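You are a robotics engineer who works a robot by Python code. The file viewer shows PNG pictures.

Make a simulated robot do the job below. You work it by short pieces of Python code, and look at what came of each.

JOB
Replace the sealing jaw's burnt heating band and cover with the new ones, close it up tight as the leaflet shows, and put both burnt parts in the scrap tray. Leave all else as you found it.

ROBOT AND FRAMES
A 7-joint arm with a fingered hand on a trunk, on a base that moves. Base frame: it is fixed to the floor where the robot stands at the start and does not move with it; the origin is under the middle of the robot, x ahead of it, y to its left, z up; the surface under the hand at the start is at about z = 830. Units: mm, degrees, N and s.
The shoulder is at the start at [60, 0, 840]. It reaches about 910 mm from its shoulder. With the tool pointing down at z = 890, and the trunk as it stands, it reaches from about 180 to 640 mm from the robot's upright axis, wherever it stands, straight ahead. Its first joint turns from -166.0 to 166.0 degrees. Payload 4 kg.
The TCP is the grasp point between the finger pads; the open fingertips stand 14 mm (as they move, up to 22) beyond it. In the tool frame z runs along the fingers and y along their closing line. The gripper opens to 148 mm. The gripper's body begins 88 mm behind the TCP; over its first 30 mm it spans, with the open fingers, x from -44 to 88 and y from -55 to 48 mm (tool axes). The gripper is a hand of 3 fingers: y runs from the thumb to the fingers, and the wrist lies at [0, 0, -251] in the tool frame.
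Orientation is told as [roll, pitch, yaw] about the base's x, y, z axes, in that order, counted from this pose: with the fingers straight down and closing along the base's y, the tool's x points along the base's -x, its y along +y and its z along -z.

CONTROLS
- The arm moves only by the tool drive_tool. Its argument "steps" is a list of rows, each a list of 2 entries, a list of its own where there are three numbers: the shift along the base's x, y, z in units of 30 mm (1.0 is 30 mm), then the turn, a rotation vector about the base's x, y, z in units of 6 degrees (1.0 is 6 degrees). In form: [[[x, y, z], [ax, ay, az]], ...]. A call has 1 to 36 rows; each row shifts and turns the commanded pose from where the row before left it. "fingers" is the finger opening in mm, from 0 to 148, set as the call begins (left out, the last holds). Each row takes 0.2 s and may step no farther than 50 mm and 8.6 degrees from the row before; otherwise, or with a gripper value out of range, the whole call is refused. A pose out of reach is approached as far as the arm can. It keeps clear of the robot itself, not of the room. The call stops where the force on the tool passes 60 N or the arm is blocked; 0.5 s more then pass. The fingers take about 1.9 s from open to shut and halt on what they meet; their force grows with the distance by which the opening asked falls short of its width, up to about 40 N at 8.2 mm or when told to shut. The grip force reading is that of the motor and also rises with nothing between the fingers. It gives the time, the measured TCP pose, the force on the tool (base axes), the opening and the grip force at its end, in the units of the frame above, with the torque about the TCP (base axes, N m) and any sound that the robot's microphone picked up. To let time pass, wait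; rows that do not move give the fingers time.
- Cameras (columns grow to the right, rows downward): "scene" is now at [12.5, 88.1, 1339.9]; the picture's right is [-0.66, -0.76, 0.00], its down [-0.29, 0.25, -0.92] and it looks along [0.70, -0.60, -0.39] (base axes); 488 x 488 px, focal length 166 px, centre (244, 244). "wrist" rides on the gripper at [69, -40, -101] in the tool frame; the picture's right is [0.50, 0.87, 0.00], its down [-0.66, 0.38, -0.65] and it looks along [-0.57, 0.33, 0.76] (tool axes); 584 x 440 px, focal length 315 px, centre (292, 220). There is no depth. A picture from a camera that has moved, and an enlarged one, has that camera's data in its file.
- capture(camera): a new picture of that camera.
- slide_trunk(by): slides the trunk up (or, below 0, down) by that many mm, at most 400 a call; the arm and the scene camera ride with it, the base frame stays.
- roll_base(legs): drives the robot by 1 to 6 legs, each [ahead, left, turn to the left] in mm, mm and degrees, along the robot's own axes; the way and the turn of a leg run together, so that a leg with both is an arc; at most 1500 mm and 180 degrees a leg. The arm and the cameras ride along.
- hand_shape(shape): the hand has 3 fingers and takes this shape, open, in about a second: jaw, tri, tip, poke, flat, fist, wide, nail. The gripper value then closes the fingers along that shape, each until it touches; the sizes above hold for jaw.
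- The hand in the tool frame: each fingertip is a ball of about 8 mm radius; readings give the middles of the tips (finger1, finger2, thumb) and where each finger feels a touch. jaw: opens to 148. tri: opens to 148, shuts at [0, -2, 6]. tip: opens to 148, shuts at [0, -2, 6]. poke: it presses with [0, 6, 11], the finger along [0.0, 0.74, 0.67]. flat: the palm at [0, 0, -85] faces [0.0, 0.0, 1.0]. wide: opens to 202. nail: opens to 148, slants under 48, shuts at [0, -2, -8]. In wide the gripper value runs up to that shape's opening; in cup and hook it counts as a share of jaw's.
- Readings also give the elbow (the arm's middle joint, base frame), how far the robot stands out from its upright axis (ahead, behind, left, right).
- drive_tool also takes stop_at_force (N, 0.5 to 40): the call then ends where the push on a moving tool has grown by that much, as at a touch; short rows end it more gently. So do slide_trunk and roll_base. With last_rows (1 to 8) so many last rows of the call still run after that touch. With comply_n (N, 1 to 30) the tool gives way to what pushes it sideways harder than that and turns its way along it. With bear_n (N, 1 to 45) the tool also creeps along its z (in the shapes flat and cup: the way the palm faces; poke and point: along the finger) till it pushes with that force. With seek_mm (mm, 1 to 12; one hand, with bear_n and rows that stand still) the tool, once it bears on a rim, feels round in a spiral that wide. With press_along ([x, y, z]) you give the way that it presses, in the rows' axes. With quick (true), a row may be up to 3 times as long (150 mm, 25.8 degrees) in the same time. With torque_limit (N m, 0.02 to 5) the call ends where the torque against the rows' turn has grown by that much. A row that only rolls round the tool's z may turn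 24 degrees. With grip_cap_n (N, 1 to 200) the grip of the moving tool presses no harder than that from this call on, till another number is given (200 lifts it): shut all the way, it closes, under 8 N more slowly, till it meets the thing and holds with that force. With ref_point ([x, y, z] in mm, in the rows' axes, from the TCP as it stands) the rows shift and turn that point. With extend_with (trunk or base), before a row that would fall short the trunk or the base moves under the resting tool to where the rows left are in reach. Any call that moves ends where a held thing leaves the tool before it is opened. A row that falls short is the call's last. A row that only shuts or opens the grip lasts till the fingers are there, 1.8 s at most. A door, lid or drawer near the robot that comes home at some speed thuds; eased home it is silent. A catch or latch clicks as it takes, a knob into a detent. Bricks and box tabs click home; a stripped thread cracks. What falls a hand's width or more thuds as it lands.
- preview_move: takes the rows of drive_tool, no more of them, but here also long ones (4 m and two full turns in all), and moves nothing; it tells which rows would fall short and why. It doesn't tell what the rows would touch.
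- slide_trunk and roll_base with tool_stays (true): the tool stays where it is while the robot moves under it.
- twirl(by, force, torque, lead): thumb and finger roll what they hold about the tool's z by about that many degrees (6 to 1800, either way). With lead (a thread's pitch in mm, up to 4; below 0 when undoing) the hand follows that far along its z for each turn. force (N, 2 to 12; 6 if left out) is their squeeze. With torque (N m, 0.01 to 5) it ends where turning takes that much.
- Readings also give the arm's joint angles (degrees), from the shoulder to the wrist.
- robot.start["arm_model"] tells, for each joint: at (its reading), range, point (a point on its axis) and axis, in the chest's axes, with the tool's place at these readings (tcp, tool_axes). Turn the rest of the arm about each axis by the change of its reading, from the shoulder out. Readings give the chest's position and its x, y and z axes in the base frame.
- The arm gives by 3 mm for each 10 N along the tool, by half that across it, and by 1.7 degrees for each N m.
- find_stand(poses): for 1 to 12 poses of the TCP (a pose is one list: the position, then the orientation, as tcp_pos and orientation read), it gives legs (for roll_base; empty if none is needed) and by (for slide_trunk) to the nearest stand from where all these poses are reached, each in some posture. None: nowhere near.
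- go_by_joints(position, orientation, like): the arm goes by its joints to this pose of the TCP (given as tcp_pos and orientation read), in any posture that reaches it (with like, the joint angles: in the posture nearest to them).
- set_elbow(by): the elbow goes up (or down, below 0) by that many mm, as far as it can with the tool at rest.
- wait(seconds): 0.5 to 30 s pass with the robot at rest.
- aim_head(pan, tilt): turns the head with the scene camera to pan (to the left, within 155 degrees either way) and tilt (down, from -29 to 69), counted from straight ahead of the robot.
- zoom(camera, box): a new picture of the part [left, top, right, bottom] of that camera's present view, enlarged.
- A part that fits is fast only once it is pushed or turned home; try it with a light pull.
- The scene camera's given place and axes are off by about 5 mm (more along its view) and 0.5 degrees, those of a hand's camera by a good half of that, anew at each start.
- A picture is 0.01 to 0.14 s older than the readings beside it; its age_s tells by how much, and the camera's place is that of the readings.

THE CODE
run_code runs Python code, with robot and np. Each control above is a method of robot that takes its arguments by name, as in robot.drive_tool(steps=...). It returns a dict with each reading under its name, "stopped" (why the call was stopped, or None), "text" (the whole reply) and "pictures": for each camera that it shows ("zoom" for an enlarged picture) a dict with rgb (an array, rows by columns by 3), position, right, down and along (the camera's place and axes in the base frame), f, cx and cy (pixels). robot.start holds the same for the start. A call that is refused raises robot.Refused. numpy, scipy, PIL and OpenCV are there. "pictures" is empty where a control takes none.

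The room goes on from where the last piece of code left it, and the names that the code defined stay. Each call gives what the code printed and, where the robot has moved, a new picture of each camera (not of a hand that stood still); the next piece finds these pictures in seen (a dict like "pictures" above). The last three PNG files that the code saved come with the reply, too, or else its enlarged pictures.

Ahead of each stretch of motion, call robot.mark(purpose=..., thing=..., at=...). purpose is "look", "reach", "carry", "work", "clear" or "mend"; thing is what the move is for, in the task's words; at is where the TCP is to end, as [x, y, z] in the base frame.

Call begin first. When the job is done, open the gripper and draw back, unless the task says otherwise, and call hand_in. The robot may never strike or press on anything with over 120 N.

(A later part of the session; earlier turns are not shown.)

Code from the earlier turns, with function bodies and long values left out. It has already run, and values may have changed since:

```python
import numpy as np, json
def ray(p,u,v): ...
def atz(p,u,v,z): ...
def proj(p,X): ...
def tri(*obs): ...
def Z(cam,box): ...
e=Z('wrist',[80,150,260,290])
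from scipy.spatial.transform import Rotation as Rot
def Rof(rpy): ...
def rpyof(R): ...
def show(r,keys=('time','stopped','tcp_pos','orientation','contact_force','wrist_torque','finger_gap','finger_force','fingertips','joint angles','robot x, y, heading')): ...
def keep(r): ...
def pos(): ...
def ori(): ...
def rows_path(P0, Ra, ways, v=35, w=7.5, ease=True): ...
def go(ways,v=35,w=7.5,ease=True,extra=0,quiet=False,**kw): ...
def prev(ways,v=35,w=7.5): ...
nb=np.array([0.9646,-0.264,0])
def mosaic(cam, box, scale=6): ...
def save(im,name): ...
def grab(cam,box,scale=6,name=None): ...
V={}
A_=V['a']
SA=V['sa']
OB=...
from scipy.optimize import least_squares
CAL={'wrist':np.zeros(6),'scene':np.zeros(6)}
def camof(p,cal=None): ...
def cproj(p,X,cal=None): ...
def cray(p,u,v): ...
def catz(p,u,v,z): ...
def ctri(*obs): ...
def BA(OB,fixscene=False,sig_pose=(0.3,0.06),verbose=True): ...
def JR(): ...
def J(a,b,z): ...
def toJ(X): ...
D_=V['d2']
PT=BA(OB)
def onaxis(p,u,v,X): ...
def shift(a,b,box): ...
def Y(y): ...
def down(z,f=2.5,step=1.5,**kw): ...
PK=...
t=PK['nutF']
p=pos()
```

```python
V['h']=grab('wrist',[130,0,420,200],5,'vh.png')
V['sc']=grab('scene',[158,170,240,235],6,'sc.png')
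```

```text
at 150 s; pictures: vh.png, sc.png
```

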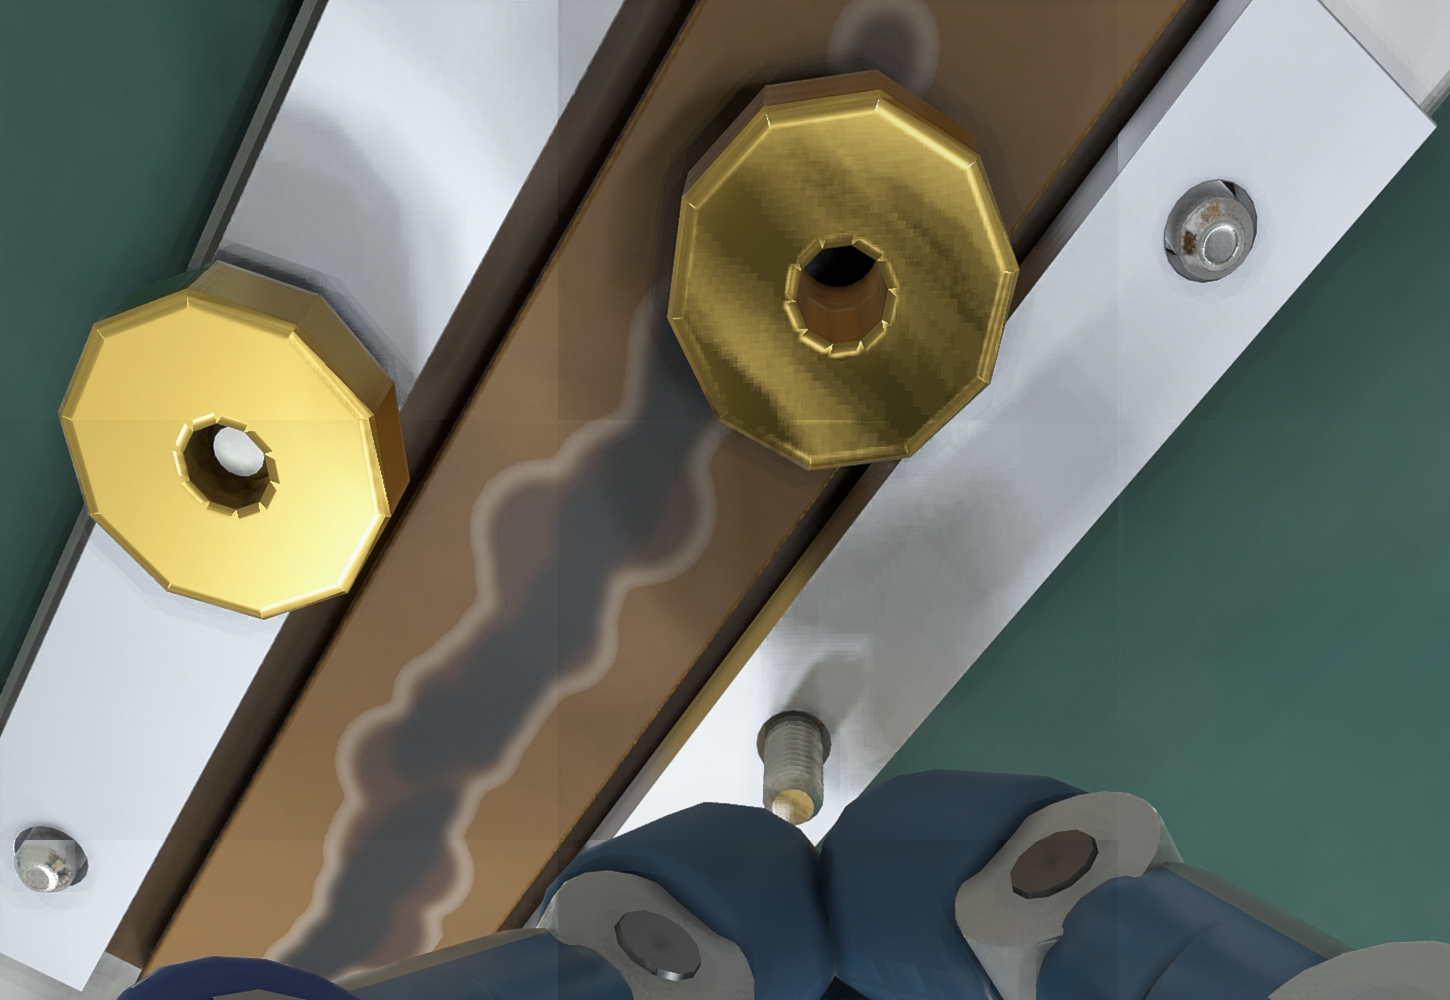

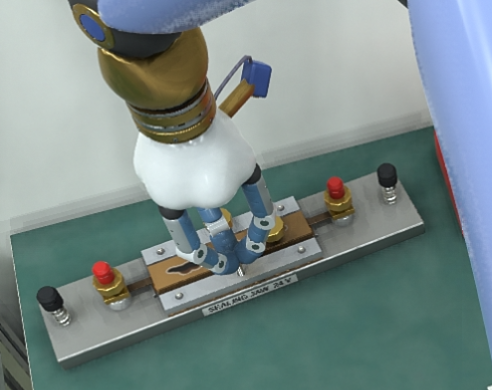

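```python
E2=V['e2'];H_=V['h']
for k,uv in dict(pFR=(1406,397),pFL=(598,953),pBL=(211,677),nutB=(514,377),sFRo=(1590,348),sFRi=(1515,188),covFR=(1503,149),sFLi=(479,950)).items(): OB[k].append((E2,)+uv)
OB['sFLo']=[(D_,680,1361),(E2,579,1019)]
OB['sBL']=[(A_,1221,222),(E2,79,683),(H_,82,991)]
for k,uv in dict(pFR=(1221,246),pBL=(38,876),nutB=(226,465),sFRo=(1437,126)).items(): OB[k].append((H_,)+uv)
OB['studF']=[(H_,792,805),(V['g'],371,222)]
OB.pop('studF')
PT=BA(OB,sig_pose=(0.7,0.08),verbose=False)
C0=(PT['pFL']+PT['pBL']+PT['pFR']+PT['pBR'])/4
dv=(PT['pFL']+PT['pBL']-PT['pFR']-PT['pBR']);JY=-np.degrees(np.arctan2(dv[0],dv[1]));print(C0,JY)
for k in PT: print(k,toJ(PT[k]))
def locate(p,obs,sr=0.1,verbose=True):
    # corrects the picture's camera pose by known points; returns a copy and the shift (true minus read)
    q=dict(p)
    def mk(x):
        Rr=Rot.from_rotvec(np.radians(x[3:])).as_matrix();q=dict(p)
        q['position']=p['tcp']+Rr@(np.array(p['position'])-p['tcp'])+x[:3]
        for k in('right','down','along'): q[k]=Rr@np.array(p[k])
        return q
    def res(x):
        q=mk(x);return np.r_[np.concatenate([(cproj(q,X)-[u,v])/1.5 for X,u,v in obs]),x[:3]/1.2,x[3:]/sr]
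    s=least_squares(res,np.zeros(6));q=mk(s.x);q['dt']=s.x[:3];q['dr']=s.x[3:]
    if verbose: print('shift',s.x.round(2).tolist(),'res',(res(s.x)[:-6]*1.5).round(1).tolist())
    return q
Hq=locate(H_,[(PT['pFR'],1221,246),(PT['pBL'],38,876),(PT['nutB'],226,465),(PT['sFRo'],1437,126),(PT['sBL'],82,991)])
print('stud top',toJ(onaxis(Hq,792,805,PT['nutF'])),'hole',toJ(catz(Hq,794,742,855)))
for z in (872,873.5,875):
    X=catz(Hq,841,295,z);print(X,toJ(X),np.linalg.norm(catz(Hq,878,91,z-1)-catz(Hq,810,470,z-1)))
print('rear nut dia',np.linalg.norm(catz(Hq,187,291,870.5)-catz(Hq,263,618,870.5)))
```

```text
wrist [0.33, -0.46, -2.29, -0.13, -0.32, -0.07] sd [0.5, 1.8, 2.0, 0.1, 0.1, 0.13]
scene [0.69, -0.03, -1.57, -0.11, -0.21, -0.21] [3.8, 3.44, 3.0, 0.22, 0.24, 0.18]
[ 730.8 -267.   857.8] -8.531170778239506
nutF [-27.7  -0.5 869.4]
nutB [ 28.4  -0.3 870. ]
pFL [-28.1  57.9 857.7]
pBL [ 28.1  58.  857.6]
pFR [-27.8 -58.4 857.5]
pBR [ 27.8 -57.5 858.3]
capR [   0.7 -108.1  892.7]
capL [  1.4 108.4 890.6]
sBL [ 32.4  73.7 863. ]
sBR [ 37.1 -73.9 854.2]
eyeL [-372.8  124.8  848.1]
plFL [-453.6  150.5  835.3]
plBL [-271.2  129.5  833.9]
eyeR [-406.8  -87.7  854.2]
jawFL [-34.7 174.5 825.6]
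jawFLt [-35.6 174.5 840.4]
blkL [  1.7 158.8 883.2]
blkR [   0.3 -157.9  884.6]
covBL [ 14.3  74.  856.2]
covFR [-14.  -74.2 856. ]
sBLi [ 19.6  73.9 852.7]
sFRo [-36.6 -74.5 853.5]
sFRi [-18.8 -74.4 853.5]
flFR [-37.  -74.4 846. ]
jawFRt [ -37.9 -174.8  843.6]
sFLi [-19.2  73.8 853.7]
covFL [-14.7  74.  855.9]
sFLo [-37.5  74.5 853.1]
shift [2.78, -0.96, 4.81, 0.9, -0.68, -1.75] res [-2.5, -3.2, 53.9, 1.2, 34.8, 16.0, -6.0, -5.9, -90.0, -9.9]
stud top [-26.1   0.6 867.7] hole [-26.    0.8 855. ]
[ 722.3 -306.5  872. ] [ -2.5 -40.3 872. ] 26.986736559048516
[ 722.5 -306.9  873.5] [ -2.3 -40.6 873.5] 26.6782043319979
[ 722.7 -307.2  875. ] [ -2.1 -41.  875. ] 26.36967210494734
rear nut dia 26.55310571687683
at 150 s; pictures: none, as the robot has not moved
```

```python
OB['sBL']=[(A_,1221,222),(E2,79,683)];OB['sBLi'].append((H_,82,991))
PT=BA(OB,sig_pose=(0.7,0.08),verbose=False)
C0=(PT['pFL']+PT['pBL']+PT['pFR']+PT['pBR'])/4
dv=(PT['pFL']+PT['pBL']-PT['pFR']-PT['pBR']);JY=-np.degrees(np.arctan2(dv[0],dv[1]));print(C0,JY)
for k in PT:
    if k[:2] not in('ey','pl','ja'): print(k,toJ(PT[k]),end='; ')
Hq=locate(H_,[(PT['pFR'],1221,246),(PT['pBL'],38,876),(PT['nutB'],226,465),(PT['sFRo'],1437,126),(PT['sBLi'],82,991)])
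print('stud top',toJ(onaxis(Hq,792,805,PT['nutF'])),'hole',toJ(catz(Hq,794,742,853.5)))
for z in (871,872.5,874):
    X=catz(Hq,841,295,z);print(X,toJ(X),np.linalg.norm(catz(Hq,878,91,z-1)-catz(Hq,810,470,z-1)))
print('rear nut dia',np.linalg.norm(catz(Hq,187,291,869)-catz(Hq,263,618,869)))
```

```text
wrist [0.32, -0.39, -2.27, -0.11, -0.31, -0.06] sd [0.49, 1.79, 2.0, 0.1, 0.1, 0.13]
scene [0.66, -0.05, -1.57, -0.11, -0.21, -0.21] [3.8, 3.44, 3.0, 0.22, 0.24, 0.18]
[ 730.8 -267.   857.8] -8.53165090317346
nutF [-27.7  -0.5 869.5]; nutB [ 28.4  -0.3 870. ]; pFL [-28.1  57.9 857.7]; pBL [ 28.1  58.  857.7]; pFR [-27.8 -58.4 857.5]; pBR [ 27.8 -57.5 858.3]; capR [   0.7 -108.1  892.7]; capL [  1.5 108.4 890.5]; sBL [ 37.1  74.1 853.8]; sBR [ 37.1 -73.9 854.2]; blkL [  1.8 158.8 883.1]; blkR [   0.3 -157.9  884.6]; covBL [ 14.4  74.  856.1]; covFR [-14.  -74.2 856. ]; sBLi [ 19.1  73.9 853.7]; sFRo [-36.6 -74.5 853.5]; sFRi [-18.8 -74.4 853.5]; flFR [-37.  -74.4 846. ]; sFLi [-19.2  73.8 853.6]; covFL [-14.6  74.  855.9]; sFLo [-37.5  74.7 852.9]; shift [0.7, 0.19, 0.36, 0.01, 0.0, -0.02] res [-0.3, -0.6, 0.2, 0.4, -0.1, -0.3, 0.3, 0.8, -0.3, -0.1]
stud top [-27.6  -0.4 866.1] hole [-27.8  -0.4 853.5]
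[ 721.6 -305.8  871. ] [ -3.3 -39.7 871. ] 26.304022420987593
[ 721.8 -306.2  872.5] [ -3.1 -40.  872.5] 25.9969882273817
[ 722.  -306.5  874. ] [ -2.8 -40.3 874. ] 25.689954033775766
rear nut dia 25.779457496909348
at 150 s; pictures: none, as the robot has not moved
```

```python
Z0=[[0,0,0],[0,0,0]]
def ok(r):
    if r['stopped']: raise RuntimeError(r['stopped'])
    return r
tn=np.array([721.8,-306.2,874])-Hq['dt']*0.5
robot.mark(purpose='mend',thing='front thumb nut',at=list(tn))
r=ok(go([([tn[0],tn[1],897],Y(60))],v=12,w=6,fingers=44,grip_cap_n=7))
r=ok(go([(tn,Y(60))],v=7,stop_at_force=4))
V['i']=grab('wrist',[200,110,400,300],4,'vi.png')
```

```text
time: 151.8
tcp_pos: [721.6, -306.0, 895.8]
orientation: [0.0, 0.0, 60.0]
contact_force: [1.0, 1.2, 0.4]
wrist_torque: [0.01, -0.01, 0.0]
finger_gap: 44.8
finger_force: 0.1
fingertips: [[25.1, 14.7, 5.8], [-26.9, 14.9, 5.9], [0.0, -29.4, 5.8]]
joint angles: [24.3, 55.5, 32.8, 78.1, -32.7, 56.0, -134.4]
joints allow a turn about the tool's z of: [360.0, -50.0]
robot x, y, heading: [101.3, -259.6, -0.2]
time: 153.4
tcp_pos: [720.7, -307.5, 875.3]
orientation: [0.1, 0.1, 60.1]
contact_force: [-1.0, -0.8, 1.0]
wrist_torque: [-0.04, 0.04, -0.01]
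finger_gap: 45.3
finger_force: 0.0
fingertips: [[25.1, 14.7, 5.8], [-26.9, 14.9, 5.9], [0.0, -29.4, 5.8]]
touch: [[24.4, 16.1, 15.1], -, -]
joint angles: [23.8, 57.4, 31.9, 78.3, -33.6, 53.8, -133.9]
joints allow a turn about the tool's z of: [360.0, -50.0]
robot x, y, heading: [101.3, -259.6, -0.2]
at 153 s; pictures: scene, wrist, vi.png
```

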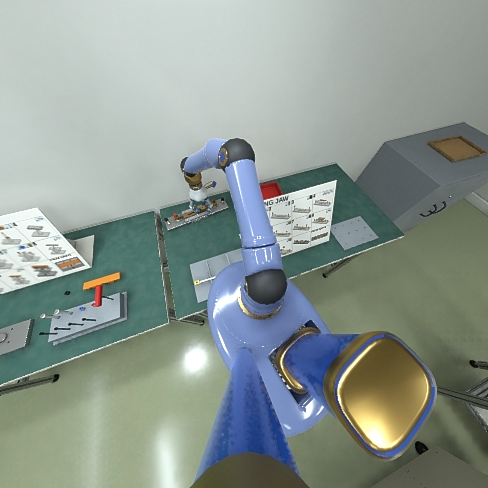

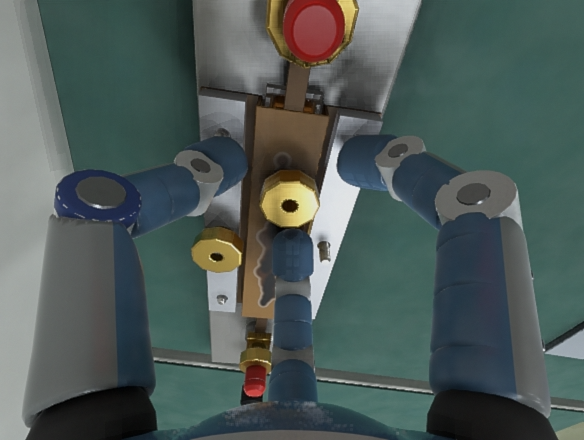

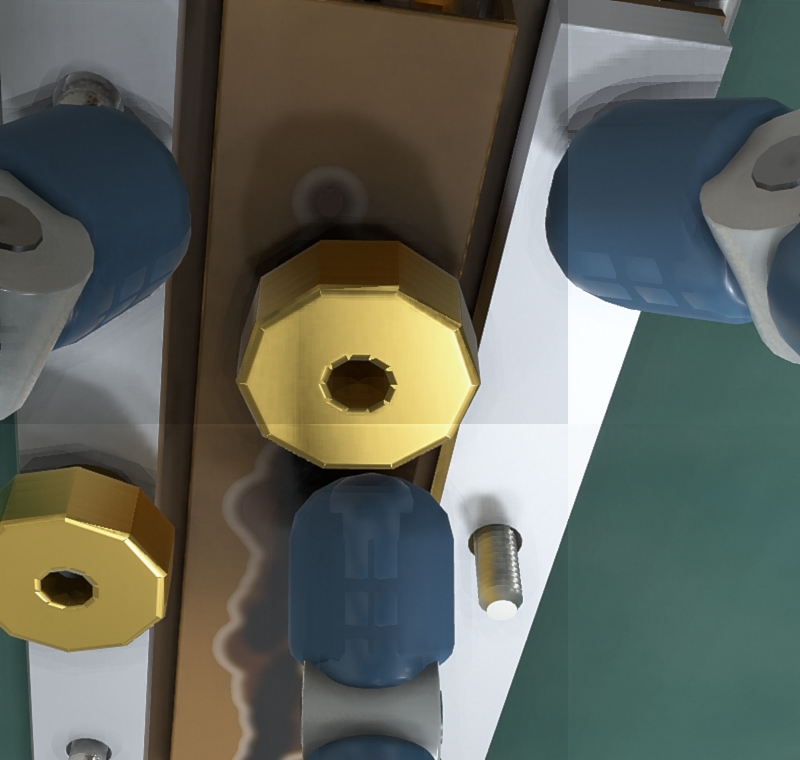

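```python
I_=V['i']
Iq=locate(I_,[(PT['nutB'],66,589),(J(-27.7,-0.4,866.1),502,610),(PT['covFR'],516,22),(PT['sFRo'],731,46),(PT['sFRi'],561,24)])
for z in (871.5,872.5,873.5):
    X=catz(Iq,359,384,z);print(X,np.linalg.norm(catz(Iq,237,384,z-1)-catz(Iq,480,386,z-1)))
X=catz(Iq,359,384,872.5);err=X-(pos()+Iq['dt']);print('nut - tcp',err)
```

```text
shift [-0.18, -0.95, -0.73, -0.04, 0.01, -0.08] res [-0.7, -0.2, -1.4, -0.9, 0.5, 4.0, 0.6, -0.4, 0.6, -3.0]
[ 721.7 -305.4  871.5] 26.272693873536802
[ 721.7 -306.2  872.5] 26.02737072589133
[ 721.7 -307.   873.5] 25.78204757824586
nut - tcp [ 1.2  2.3 -2.1]
at 153 s; pictures: none, as the robot has not moved
```

```python
r=ok(go([(pos()+[1.2,2.3,0],ori())],v=10,fingers=17,grip_cap_n=7,extra=5))
V['j']=grab('wrist',[200,110,400,300],4,'vj.png')
```

```text
time: 154.6
tcp_pos: [722.0, -304.5, 873.9]
orientation: [0.1, 0.0, 60.1]
contact_force: [-1.0, 0.0, 0.2]
mean force: [-0.18, -0.09, 0.25]
wrist_torque: [-0.02, 0.01, -0.01]
finger_gap: 24.6
finger_force: 6.9
fingertips: [[16.1, 9.4, 4.5], [-14.3, 8.8, 4.8], [0.2, -18.0, 4.4]]
touch: [[12.2, 5.6, 5.1], [-10.2, 5.9, 5.0], [0.8, -11.7, 4.8]]
joint angles: [23.5, 57.6, 31.9, 77.9, -33.6, 53.9, -133.8]
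joints allow a turn about the tool's z of: [360.0, -50.0]
robot x, y, heading: [101.3, -259.6, -0.2]
at 155 s; pictures: scene, wrist, vj.png
```

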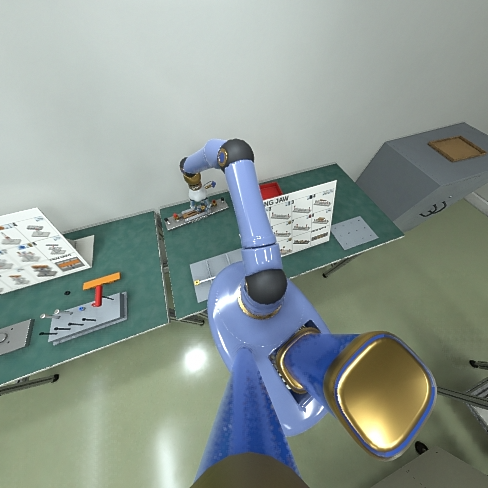

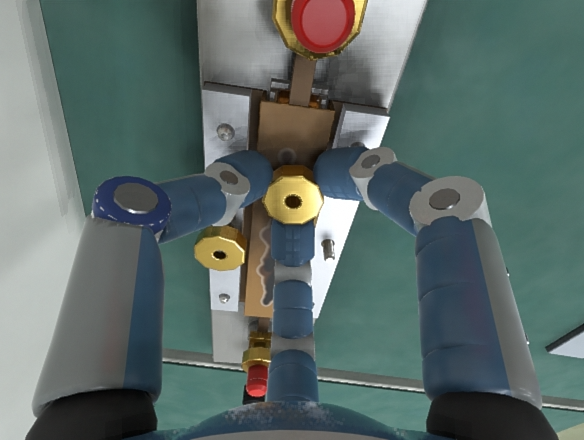

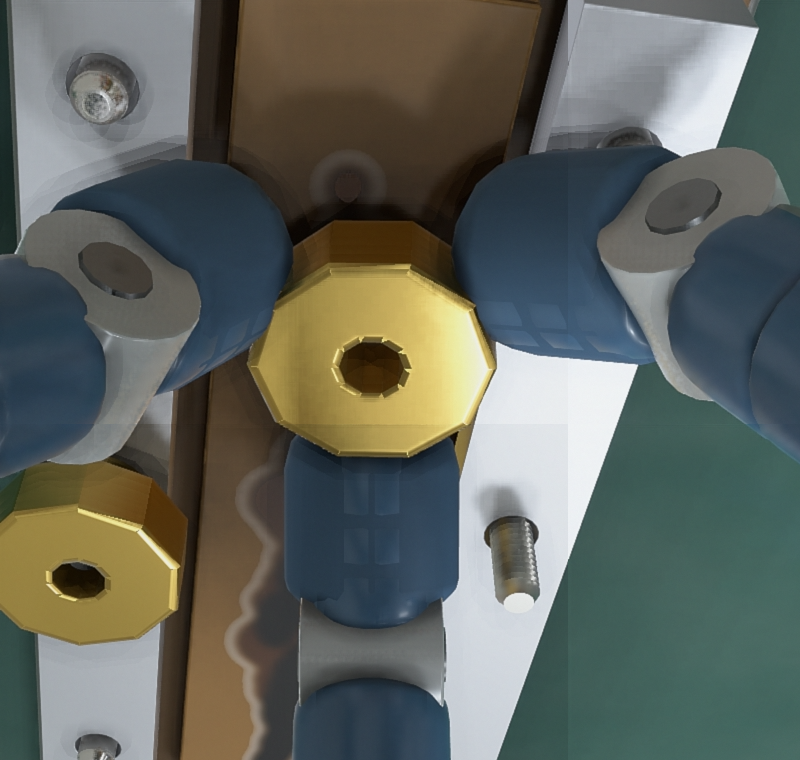

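```python
PK={'nutF':J(-95,-30,0),'nutB':J(-95,30,0),'nutL':J(-95,90,0),'nutR':J(-95,-90,0),'capL':J(-95,150,0),'capR':J(-95,-150,0)}
t=PK['nutF'];p=pos()
robot.mark(purpose='carry',thing='front thumb nut',at=[t[0],t[1],849])
r=ok(go([([p[0],p[1],893],Y(52)),([p[0]-50,p[1]+13,893],Y(0)),([t[0],t[1],872],Y(-45)),([t[0],t[1],857],Y(-50))],v=15,w=8))
r=down(840,f=2.5)
V['k']=grab('wrist',[200,110,400,300],4,'vk.png')
```

```text
time: 158.4
tcp_pos: [632.6, -283.2, 858.4]
orientation: [-0.3, 0.0, -50.5]
contact_force: [0.3, -0.5, 0.4]
wrist_torque: [-0.01, -0.01, 0.05]
finger_gap: 24.0
finger_force: 6.1
fingertips: [[15.7, 10.1, 4.7], [-14.3, 8.8, 4.8], [0.2, -18.0, 4.4]]
touch: [[11.3, 6.3, 5.2], [-10.6, 6.7, 5.7], [0.9, -11.3, 5.1]]
joint angles: [7.5, 43.6, 6.4, 102.5, -8.0, 34.6, -35.8]
joints allow a turn about the tool's z of: [260.0, -180.0]
robot x, y, heading: [101.3, -259.6, -0.2]
time: 161.3
tcp_pos: [632.8, -283.6, 846.2]
orientation: [-0.3, 0.0, -50.3]
contact_force: [0.4, 0.4, 0.3]
wrist_torque: [0.01, 0.01, 0.02]
finger_gap: 24.4
finger_force: 6.5
fingertips: [[15.7, 10.1, 4.7], [-14.3, 8.8, 4.8], [0.2, -18.0, 4.4]]
touch: [[12.3, 6.1, 4.7], [-10.4, 7.2, 5.5], [1.6, -12.2, 5.4]]
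joint angles: [7.3, 45.2, 6.1, 102.4, -8.3, 33.0, -35.7]
joints allow a turn about the tool's z of: [260.0, -180.0]
robot x, y, heading: [101.3, -259.6, -0.2]
stopped in row 12: the force on the tool changed by as much as was asked; the commanded pose now lies on the row's line, as far along as the tool got
at 161 s; pictures: scene, wrist, vk.png
```

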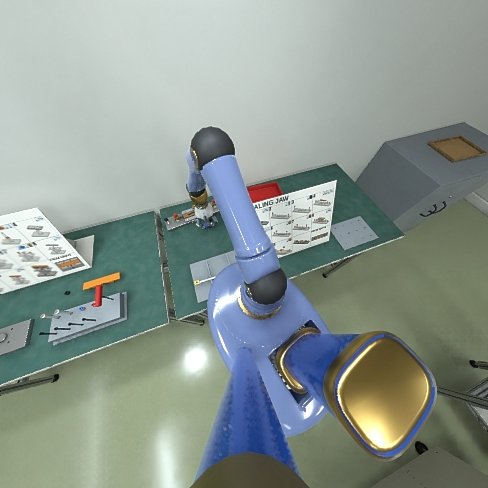

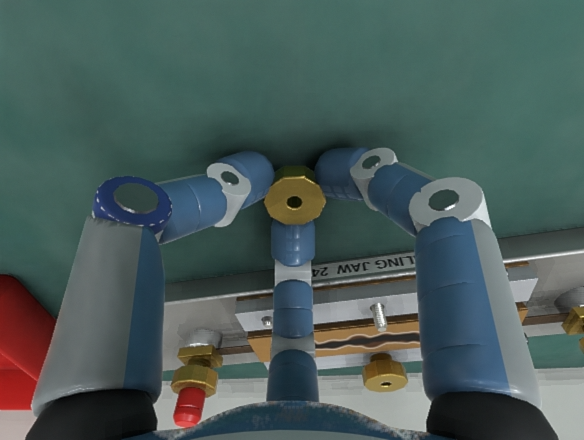

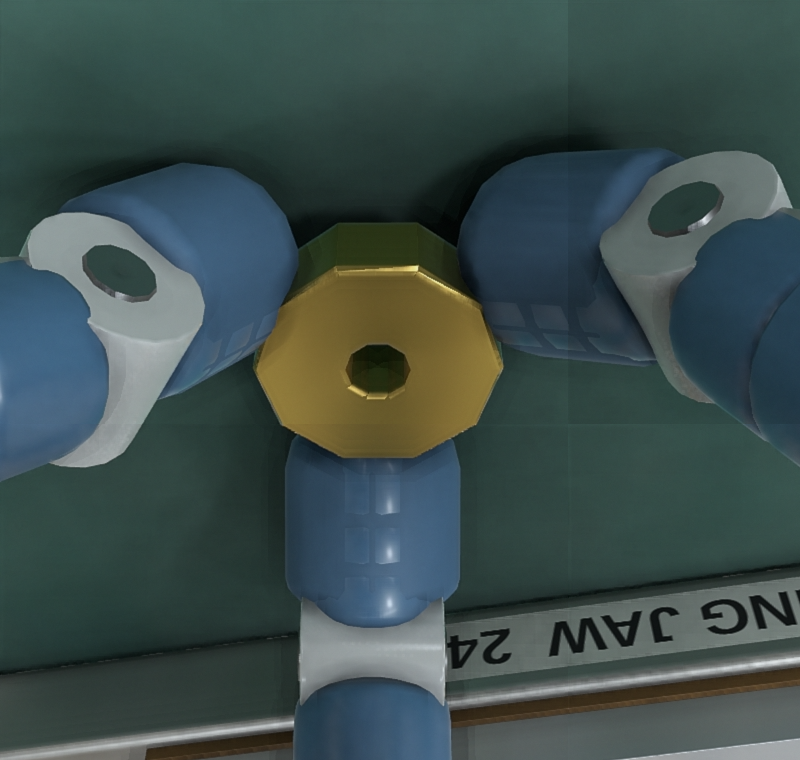

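```python
PK['nutF']=np.r_[pos()[:2],846.2]
def still(n,**kw):
    return keep(robot.drive_tool(steps=[Z0]*n,**kw))
def go2(pre,ways,v=35,w=7.5,extra=0,quiet=False,ease=True,**kw):
    rows=[Z0]*pre+rows_path(pos(),Rof(ori()),ways,v,w,ease)+[Z0]*extra
    r=keep(robot.drive_tool(steps=rows,**kw))
    if not quiet: show(r)
    return r
p=pos();tn=J(28.2,-0.3,872.5)
robot.mark(purpose='clear',thing='front thumb nut',at=[p[0],p[1],885])
r=ok(go2(3,[([p[0],p[1],880],Y(-62))],v=15,fingers=42,quiet=True))
robot.mark(purpose='reach',thing='rear thumb nut',at=list(tn))
r=ok(go([([p[0]+40,p[1]+3,903],Y(-100)),([tn[0]-8,tn[1],903],Y(-160)),([tn[0],tn[1],893],Y(-168))],v=20,w=8))
V['l']=grab('wrist',[120,0,480,320],4,'vl.png')
```

```text
time: 167.5
tcp_pos: [760.8, -269.6, 892.6]
orientation: [0.0, -0.1, -167.9]
contact_force: [0.0, 0.1, -0.6]
wrist_torque: [0.02, 0.03, 0.0]
finger_gap: 42.0
finger_force: 0.0
fingertips: [[25.5, 13.8, 6.4], [-24.4, 15.4, 5.9], [0.4, -28.5, 6.7]]
joint angles: [-9.7, 59.0, -20.2, 65.2, 20.2, 59.2, 66.1]
joints allow a turn about the tool's z of: [120.0, -270.0]
robot x, y, heading: [101.3, -259.6, -0.2]
at 168 s; pictures: scene, wrist, vl.png
```

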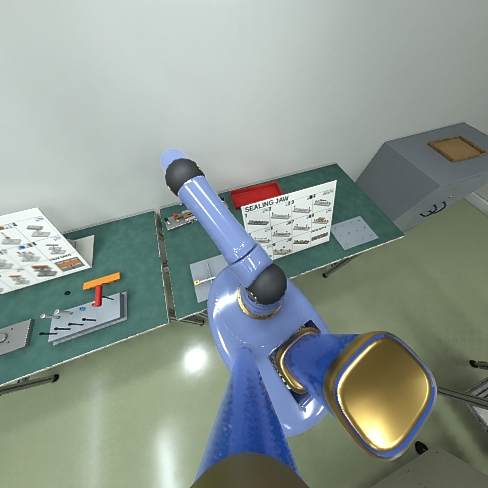

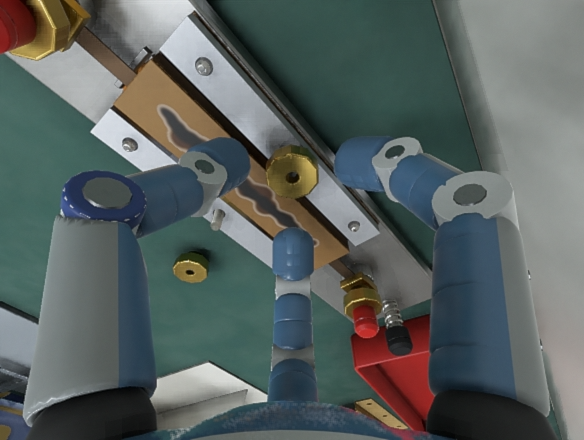

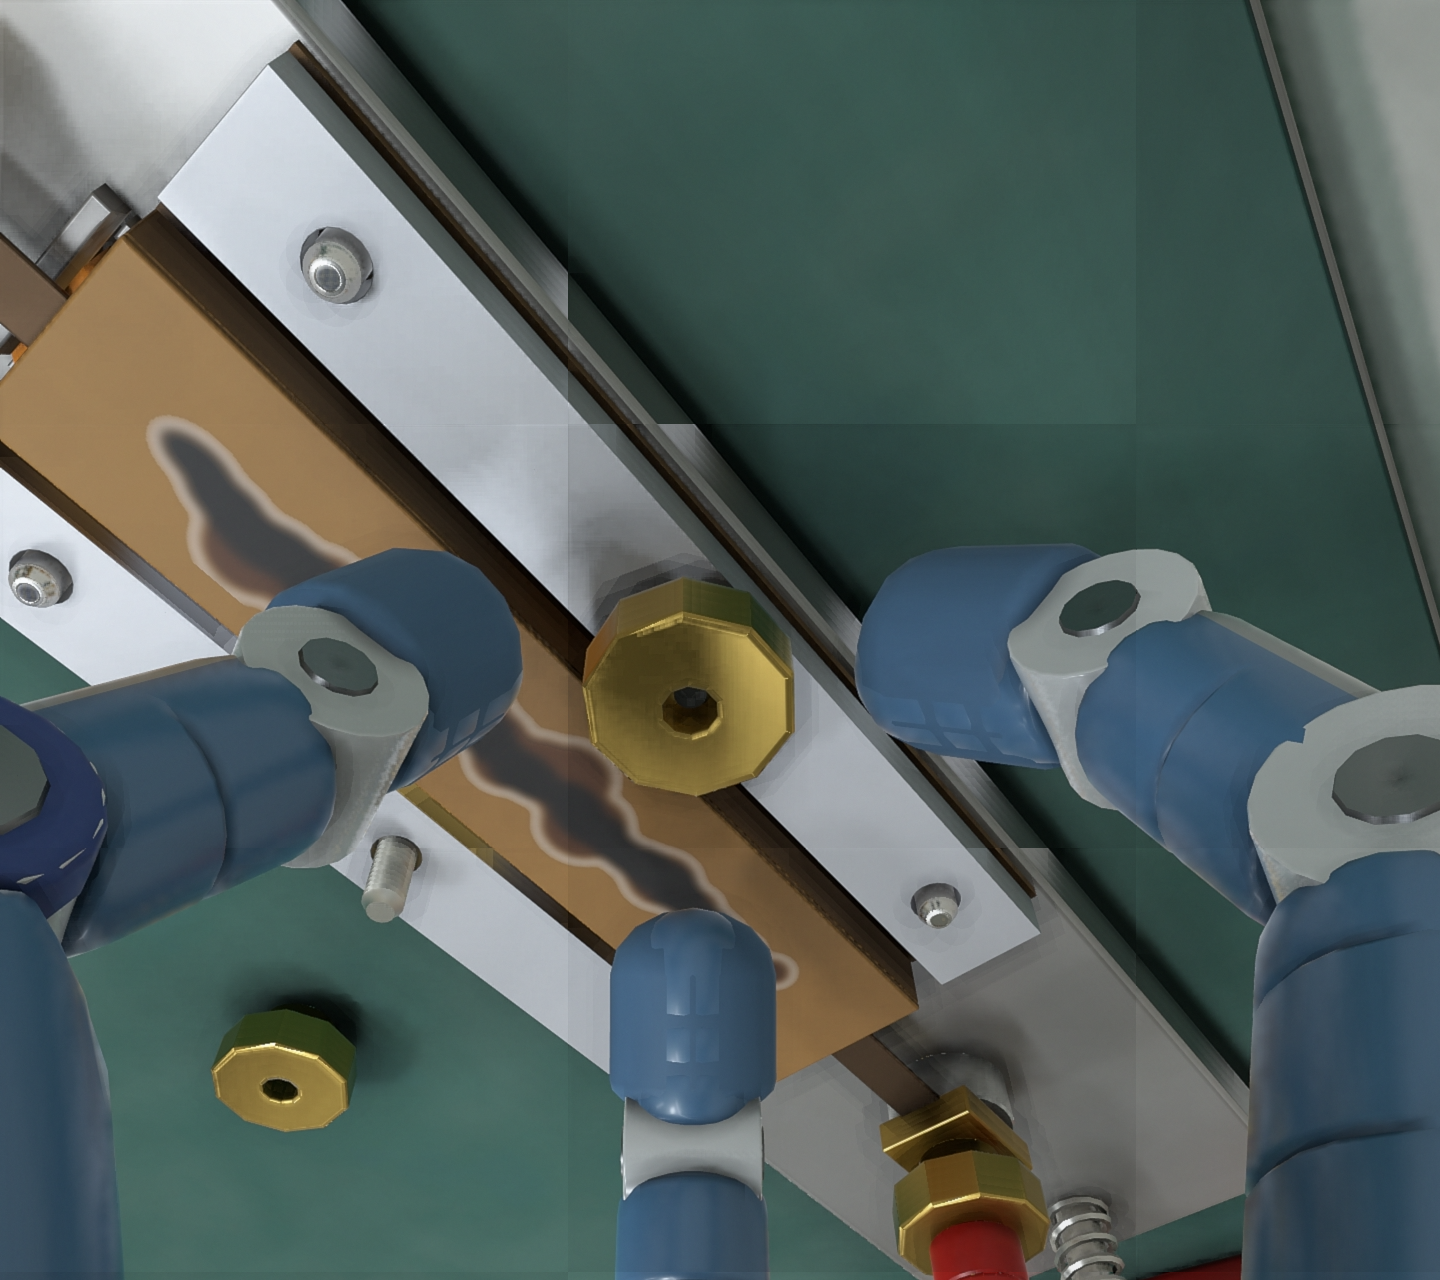

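```python
L_=V['l']
obs=dict(pBL=(325,275),pFL=(27,591),pBR=(940,918),nutB=(692,710),sBL=(268,66),sBLi=(158,198),sBR=(1040,935),covBL=(122,236))
for k,uv in obs.items(): OB[k].append((L_,)+uv)
Lq=locate(L_,[(PT[k],)+uv for k,uv in obs.items()]+[(J(-27.7,-0.4,866.1),380,910)])
print('nut - tcp',PT['nutB']-(pos()+Lq['dt']))
print('parked nut',catz(Lq,279,1089,844.5),PK['nutF'])
print('edge',[catz(Lq,u,v,829)@nb for u,v in [(1250,0),(1262,0),(1440,660),(1440,622)]], Lq['position']@nb)
z=Z('wrist',[424,0,584,200]);save(z['rgb'],'w.png')
```

```text
shift [-0.62, -0.35, 0.14, -0.02, -0.0, -0.21] res [3.1, 1.6, 2.2, 1.5, -5.6, 2.4, -0.7, 1.0, -1.2, -3.5, -0.4, -1.1, -0.7, -0.6, -0.3, -0.9, 2.5, 1.2]
nut - tcp [ -1.3  -1.6 -22.7]
parked nut [ 632.6 -281.3  844.5] [ 632.8 -283.6  846.2]
edge [np.float64(889.8228204642197), np.float64(890.9171144681474), np.float64(889.2991152908661), np.float64(890.6979193975858)] 847.811039892164
at 168 s; pictures: w.png
```

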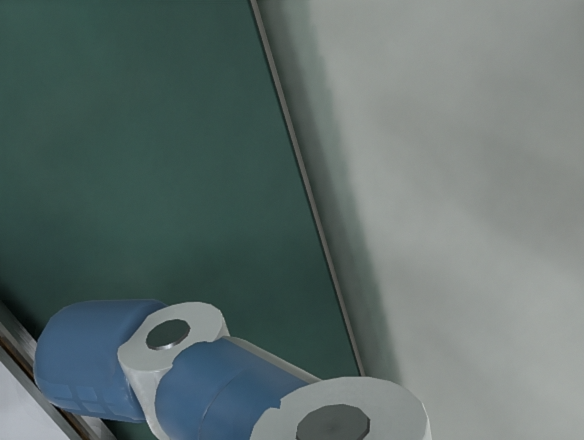

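```python
r=ok(go([(pos()+[-1.3,-1.6,-20.0],Y(-168))],v=7,stop_at_force=4,fingers=38))
robot.mark(purpose='work',thing='rear thumb nut',at=list(pos()))
r=ok(still(4,fingers=16,grip_cap_n=10));show(r)
V['m']=grab('wrist',[240,150,350,250],4)
def roll(deg,step=15,pre=0,extra=0,**kw):
    n=int(np.ceil(abs(deg)/step));wts=np.r_[0.4,0.8,np.ones(max(n-1,0)),0.6] if n>=3 else np.ones(max(n,1))
    rows=[Z0]*pre+[[[0,0,0],[0,0,float(deg*w_/wts.sum()/6)]] for w_ in wts]+[Z0]*extra
    return keep(robot.drive_tool(steps=rows,**kw))
r=roll(45,step=8,torque_limit=1.0);show(r)
V['n']=grab('wrist',[240,150,350,250],4)
save(np.hstack([V['m']['rgb'],V['n']['rgb']]),'cmp.png')
```

```text
time: 168.8
tcp_pos: [758.5, -272.6, 872.9]
orientation: [0.0, -0.1, -167.8]
contact_force: [-0.3, -0.4, 0.8]
wrist_torque: [0.0, 0.04, 0.0]
finger_gap: 39.1
finger_force: 0.1
fingertips: [[22.4, 13.0, 6.3], [-23.4, 12.3, 5.1], [0.4, -26.8, 6.3]]
touch: [-, [-20.8, 14.5, 15.0], [-4.0, -28.7, 15.5]]
joint angles: [-9.3, 60.7, -19.7, 65.7, 20.6, 57.0, 65.6]
joints allow a turn about the tool's z of: [120.0, -270.0]
robot x, y, heading: [101.3, -259.6, -0.2]
time: 170.0
tcp_pos: [759.4, -271.6, 873.1]
orientation: [0.0, -0.1, -167.8]
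contact_force: [-0.6, -0.7, 0.8]
mean force: [-0.17, -0.13, 0.11]
wrist_torque: [-0.02, 0.02, 0.01]
finger_gap: 26.9
finger_force: 9.9
fingertips: [[15.4, 9.9, 4.4], [-14.4, 9.6, 3.7], [0.2, -18.8, 5.5]]
touch: [[11.3, 5.2, 4.2], [-10.8, 4.7, 4.4], [-0.1, -12.9, 4.5]]
joint angles: [-9.3, 60.7, -19.7, 65.7, 20.6, 56.9, 65.5]
joints allow a turn about the tool's z of: [120.0, -270.0]
robot x, y, heading: [101.3, -259.6, -0.2]
time: 171.8
tcp_pos: [760.0, -272.0, 874.0]
orientation: [0.3, 0.0, -123.0]
contact_force: [1.5, 0.3, -0.5]
wrist_torque: [-0.02, -0.03, -0.06]
finger_gap: 25.7
finger_force: 10.0
fingertips: [[15.1, 9.3, 5.4], [-14.4, 9.6, 3.7], [0.2, -18.8, 5.5]]
touch: [[10.5, 4.7, 5.2], [-11.2, 4.6, 4.0], [0.3, -13.2, 4.9]]
joint angles: [-4.5, 59.4, -10.3, 66.0, 10.7, 55.4, 26.1]
joints allow a turn about the tool's z of: [170.0, -230.0]
robot x, y, heading: [101.3, -259.6, -0.2]
at 172 s; pictures: scene, wrist, cmp.png
```

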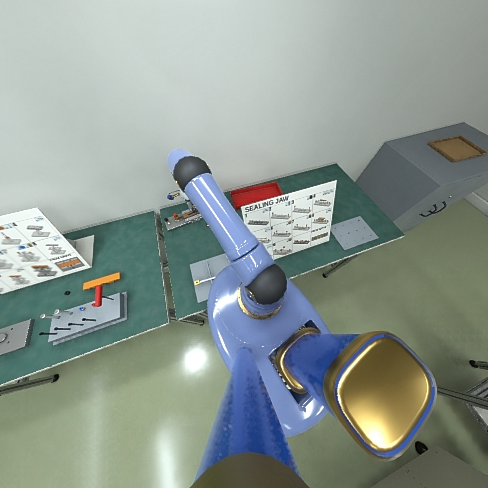

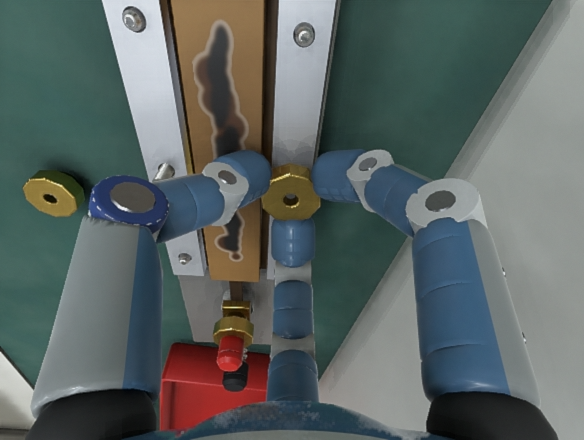

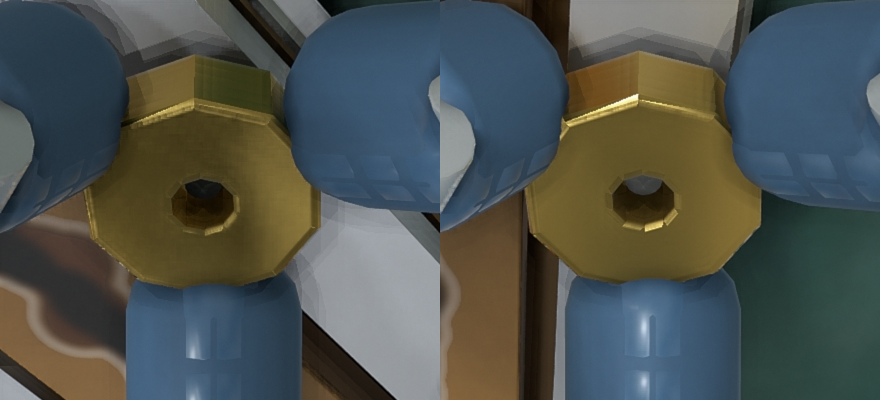

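```python
# the fingertip touches show that the camera fit lies 1.7 mm too low
CAL['wrist'][:3]+=1.7*np.array([0,0.6535,-0.7568]);CAL['scene'][:3]+=1.7*np.array([0,-0.47,-0.88])
for k in PT: PT[k]=PT[k]+[0,0,1.7]
C0[2]+=1.7
def brief(r,tag=''):
    print(tag,r['time'],r['tcp_pos'],r['orientation'],'F',r['contact_force'],'T',r['wrist_torque'][2],'gap',r['finger_gap'],r['finger_force'],r['stopped'] or '', r.get('sound',''))
def yawto(y): 
    return (y-ori()[2])
def undo_stroke(y0,y1,cap=8,gopen=36,gshut=16,dz=0.62):
    # open, wind back, shut, turn
    rows=[Z0,[[0,0,dz/30],[0,0,0]]]
    d=y0-ori()[2];n=int(np.ceil(abs(d)/22));wts=np.r_[0.5,np.ones(n-1),0.5]
    rows+=[[[0,0,0],[0,0,float(d*w_/wts.sum()/6)]] for w_ in wts]
    r=ok(keep(robot.drive_tool(steps=rows,fingers=gopen)));brief(r,'back')
    r=ok(roll(y1-y0,step=18,pre=3,fingers=gshut,grip_cap_n=cap));brief(r,'turn')
    return r
r=ok(roll(yawto(55),step=18));brief(r)
r=undo_stroke(-168,55)
V['o']=grab('wrist',[240,150,350,250],4,'vo.png')
```

```text
174.6 [758.1, -271.2, 874.1] [0.0, 0.0, 55.3] F [-1.0, 2.7, -0.3] T -0.02 gap 25.6 10.0  
back 178.7 [757.7, -272.0, 873.0] [-0.4, 0.3, -168.5] F [0.8, 0.4, 0.3] T -0.03 gap 35.7 0.2  
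turn 183.4 [758.2, -271.1, 872.8] [0.0, 0.3, 55.2] F [-1.5, 4.1, -0.1] T 0.02 gap 21.9 8.0
at 183 s; pictures: scene, wrist, vo.png
```

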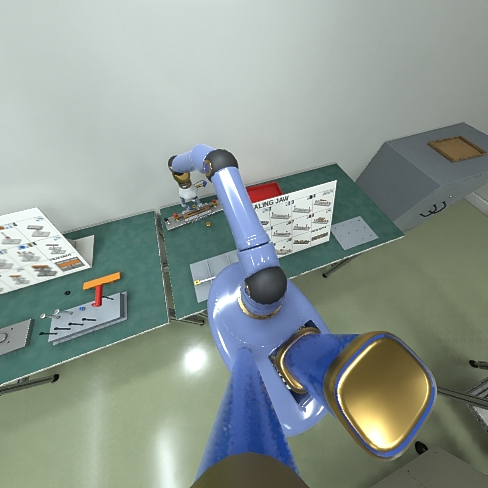

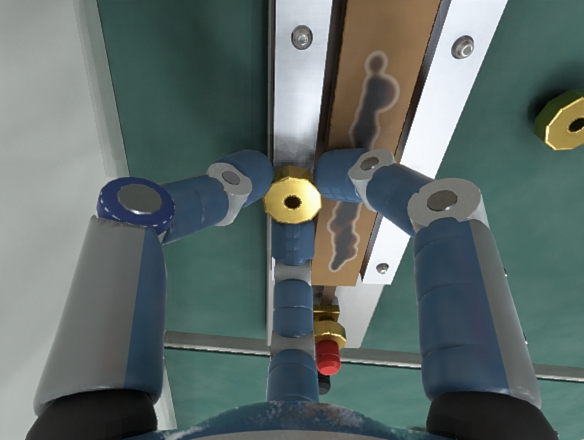

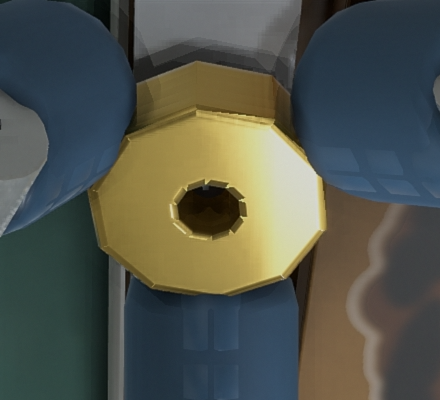

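```python
def undo_stroke(y0,y1,cap=8,gopen=36,gshut=16,dz=0.62,dxy=(0,0)):
    rows=[Z0,[[dxy[0]/30,dxy[1]/30,dz/30],[0,0,0]]]
    d=y0-ori()[2];n=int(np.ceil(abs(d)/22));wts=np.r_[0.5,np.ones(n-1),0.5]
    rows+=[[[0,0,0],[0,0,float(d*w_/wts.sum()/6)]] for w_ in wts]
    r=ok(keep(robot.drive_tool(steps=rows,fingers=gopen)));brief(r,'back')
    r=ok(roll(y1-y0,step=18,pre=3,fingers=gshut,grip_cap_n=cap));brief(r,'turn')
    return r
r=undo_stroke(-168,55,cap=7,dz=1.0,dxy=(0,0.5))
for i in range(4): r=undo_stroke(-168,55,cap=7)
V['o']=grab('wrist',[240,150,350,250],4,'vo.png')
```

```text
back 188.3 [758.9, -273.2, 875.5] [-0.3, 0.0, -168.7] F [0.1, 0.4, -0.3] T 0.0 gap 36.6 0.0  
turn 192.8 [758.4, -272.7, 875.0] [0.0, 0.3, 54.7] F [0.9, 2.2, -0.2] T -0.02 gap 23.7 6.5  
back 196.8 [758.8, -272.9, 875.5] [-0.2, 0.1, -168.2] F [0.0, 0.6, -0.6] T 0.04 gap 35.0 0.0  
turn 201.6 [759.0, -271.1, 874.7] [0.0, 0.0, 55.2] F [-1.1, 0.5, 0.2] T -0.02 gap 21.7 6.9  
back 205.8 [758.3, -272.4, 875.2] [-0.2, 0.3, -168.5] F [0.3, -0.1, -0.3] T -0.01 gap 36.3 0.0  
turn 210.4 [759.4, -271.3, 875.6] [0.3, 0.3, 54.7] F [-0.5, -1.0, 0.9] T -0.03 gap 22.4 4.8  
back 214.4 [759.4, -272.8, 876.9] [-0.2, 0.2, -168.4] F [-0.8, -0.6, -0.1] T 0.0 gap 36.1 0.0  
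turn 219.2 [760.1, -270.6, 876.4] [-0.1, -0.1, 55.2] F [2.5, 3.6, 1.0] T -0.02 gap 24.2 7.1  
back 223.7 [757.7, -271.4, 876.8] [-0.2, 0.1, -168.3] F [-0.4, -0.3, 0.1] T 0.03 gap 37.9 0.0  
turn 228.1 [759.2, -270.8, 877.3] [0.0, 0.0, 55.3] F [0.7, 2.1, -0.3] T 0.01 gap 23.4 6.7
at 228 s; pictures: scene, wrist, vo.png
```

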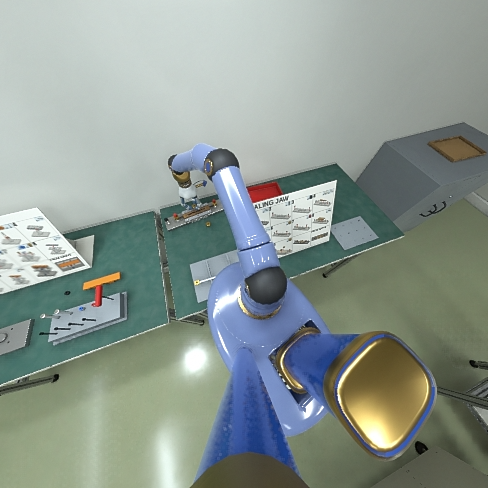

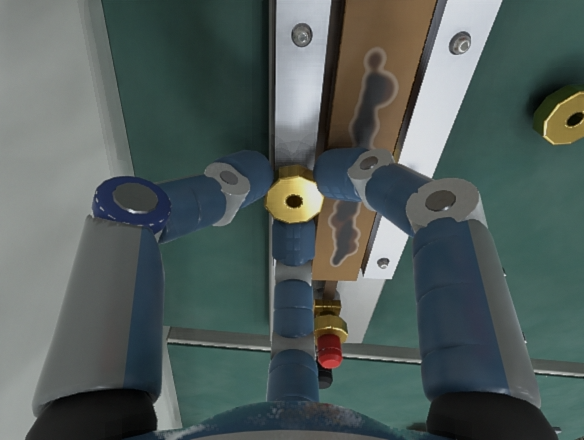

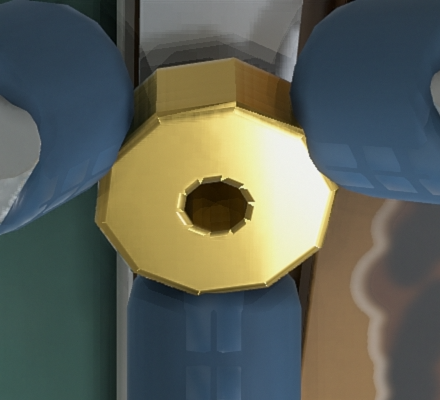

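```python
def up(dz,f=4,step=2.0,**kw):
    n=int(np.ceil(dz/step))
    r=keep(robot.drive_tool(steps=[[[0,0,dz/n/30],[0,0,0]]]*n,stop_at_force=f,**kw));show(r);return r
robot.mark(purpose='carry',thing='rear thumb nut',at=[PK['nutB'][0],PK['nutB'][1],847])
r=up(16,f=4)
V['o']=grab('wrist',[220,120,370,250],4,'vo.png')
```

```text
time: 230.0
tcp_pos: [758.1, -272.2, 892.9]
orientation: [-0.1, -0.1, 54.8]
contact_force: [0.1, -0.1, -0.6]
wrist_torque: [0.03, 0.04, -0.03]
finger_gap: 23.4
finger_force: 6.9
fingertips: [[16.0, 8.5, 4.9], [-15.1, 8.8, 4.1], [0.4, -17.7, 4.5]]
touch: [[10.9, 5.7, 5.1], [-8.8, 7.9, 4.9], [2.1, -13.2, 5.0]]
joint angles: [16.1, 60.4, 29.2, 66.0, -29.3, 60.5, -130.1]
joints allow a turn about the tool's z of: [340.0, -50.0]
robot x, y, heading: [101.3, -259.6, -0.2]
at 230 s; pictures: scene, wrist, vo.png
```

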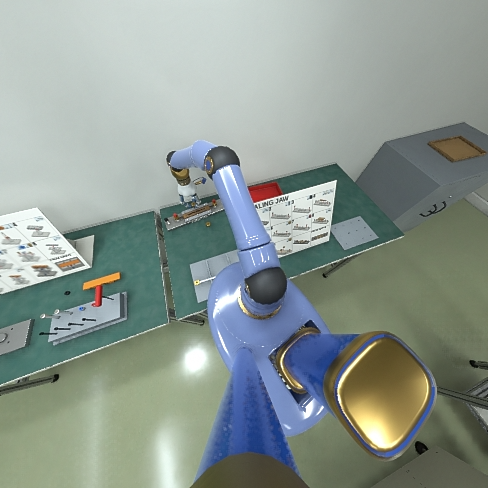

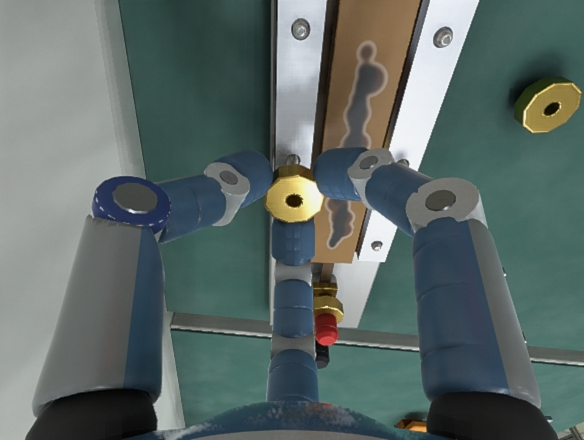

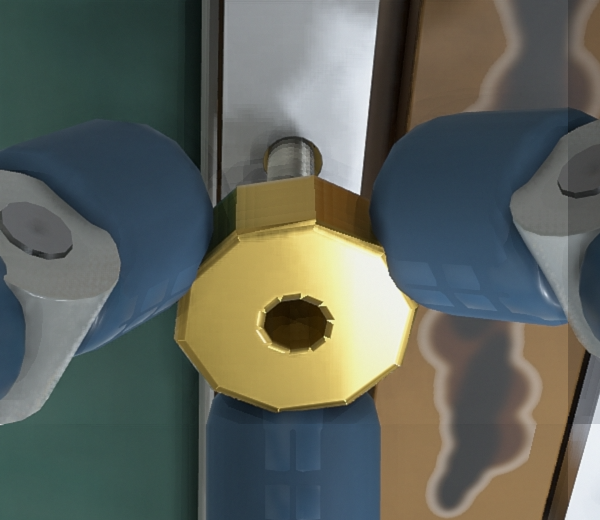

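```python
t=PK['nutB'];p=pos()
r=ok(go([([p[0]-15,p[1]+8,898],Y(45)),([p[0]-85,p[1]+35,895],Y(-15)),([t[0],t[1],872],Y(-60)),([t[0],t[1],855],Y(-70))],v=15,w=8,quiet=True));brief(r)
r=down(840,f=2.5)
V['o']=grab('wrist',[220,120,370,250],4,'vo.png')
```

```text
234.1 [641.7, -222.5, 853.9] [0.0, 0.1, -70.2] F [0.6, 0.2, 0.0] T -0.01 gap 24.0 6.9  
time: 236.4
tcp_pos: [641.5, -223.5, 846.8]
orientation: [0.0, 0.1, -70.2]
contact_force: [0.3, 0.4, 1.1]
wrist_torque: [-0.01, 0.01, 0.0]
finger_gap: 24.1
finger_force: 7.0
fingertips: [[15.6, 9.2, 4.7], [-15.1, 8.8, 4.1], [0.4, -17.7, 4.5]]
touch: [[11.2, 6.0, 5.1], [-9.9, 7.2, 4.5], [2.4, -12.5, 5.1]]
joint angles: [-4.2, 45.9, 0.5, 100.1, -0.5, 34.0, -15.0]
joints allow a turn about the tool's z of: [230.0, -200.0]
robot x, y, heading: [101.3, -259.6, -0.2]
stopped in row 9: the force on the tool changed by as much as was asked; the commanded pose now lies on the row's line, as far along as the tool got
at 236 s; pictures: scene, wrist, vo.png
```

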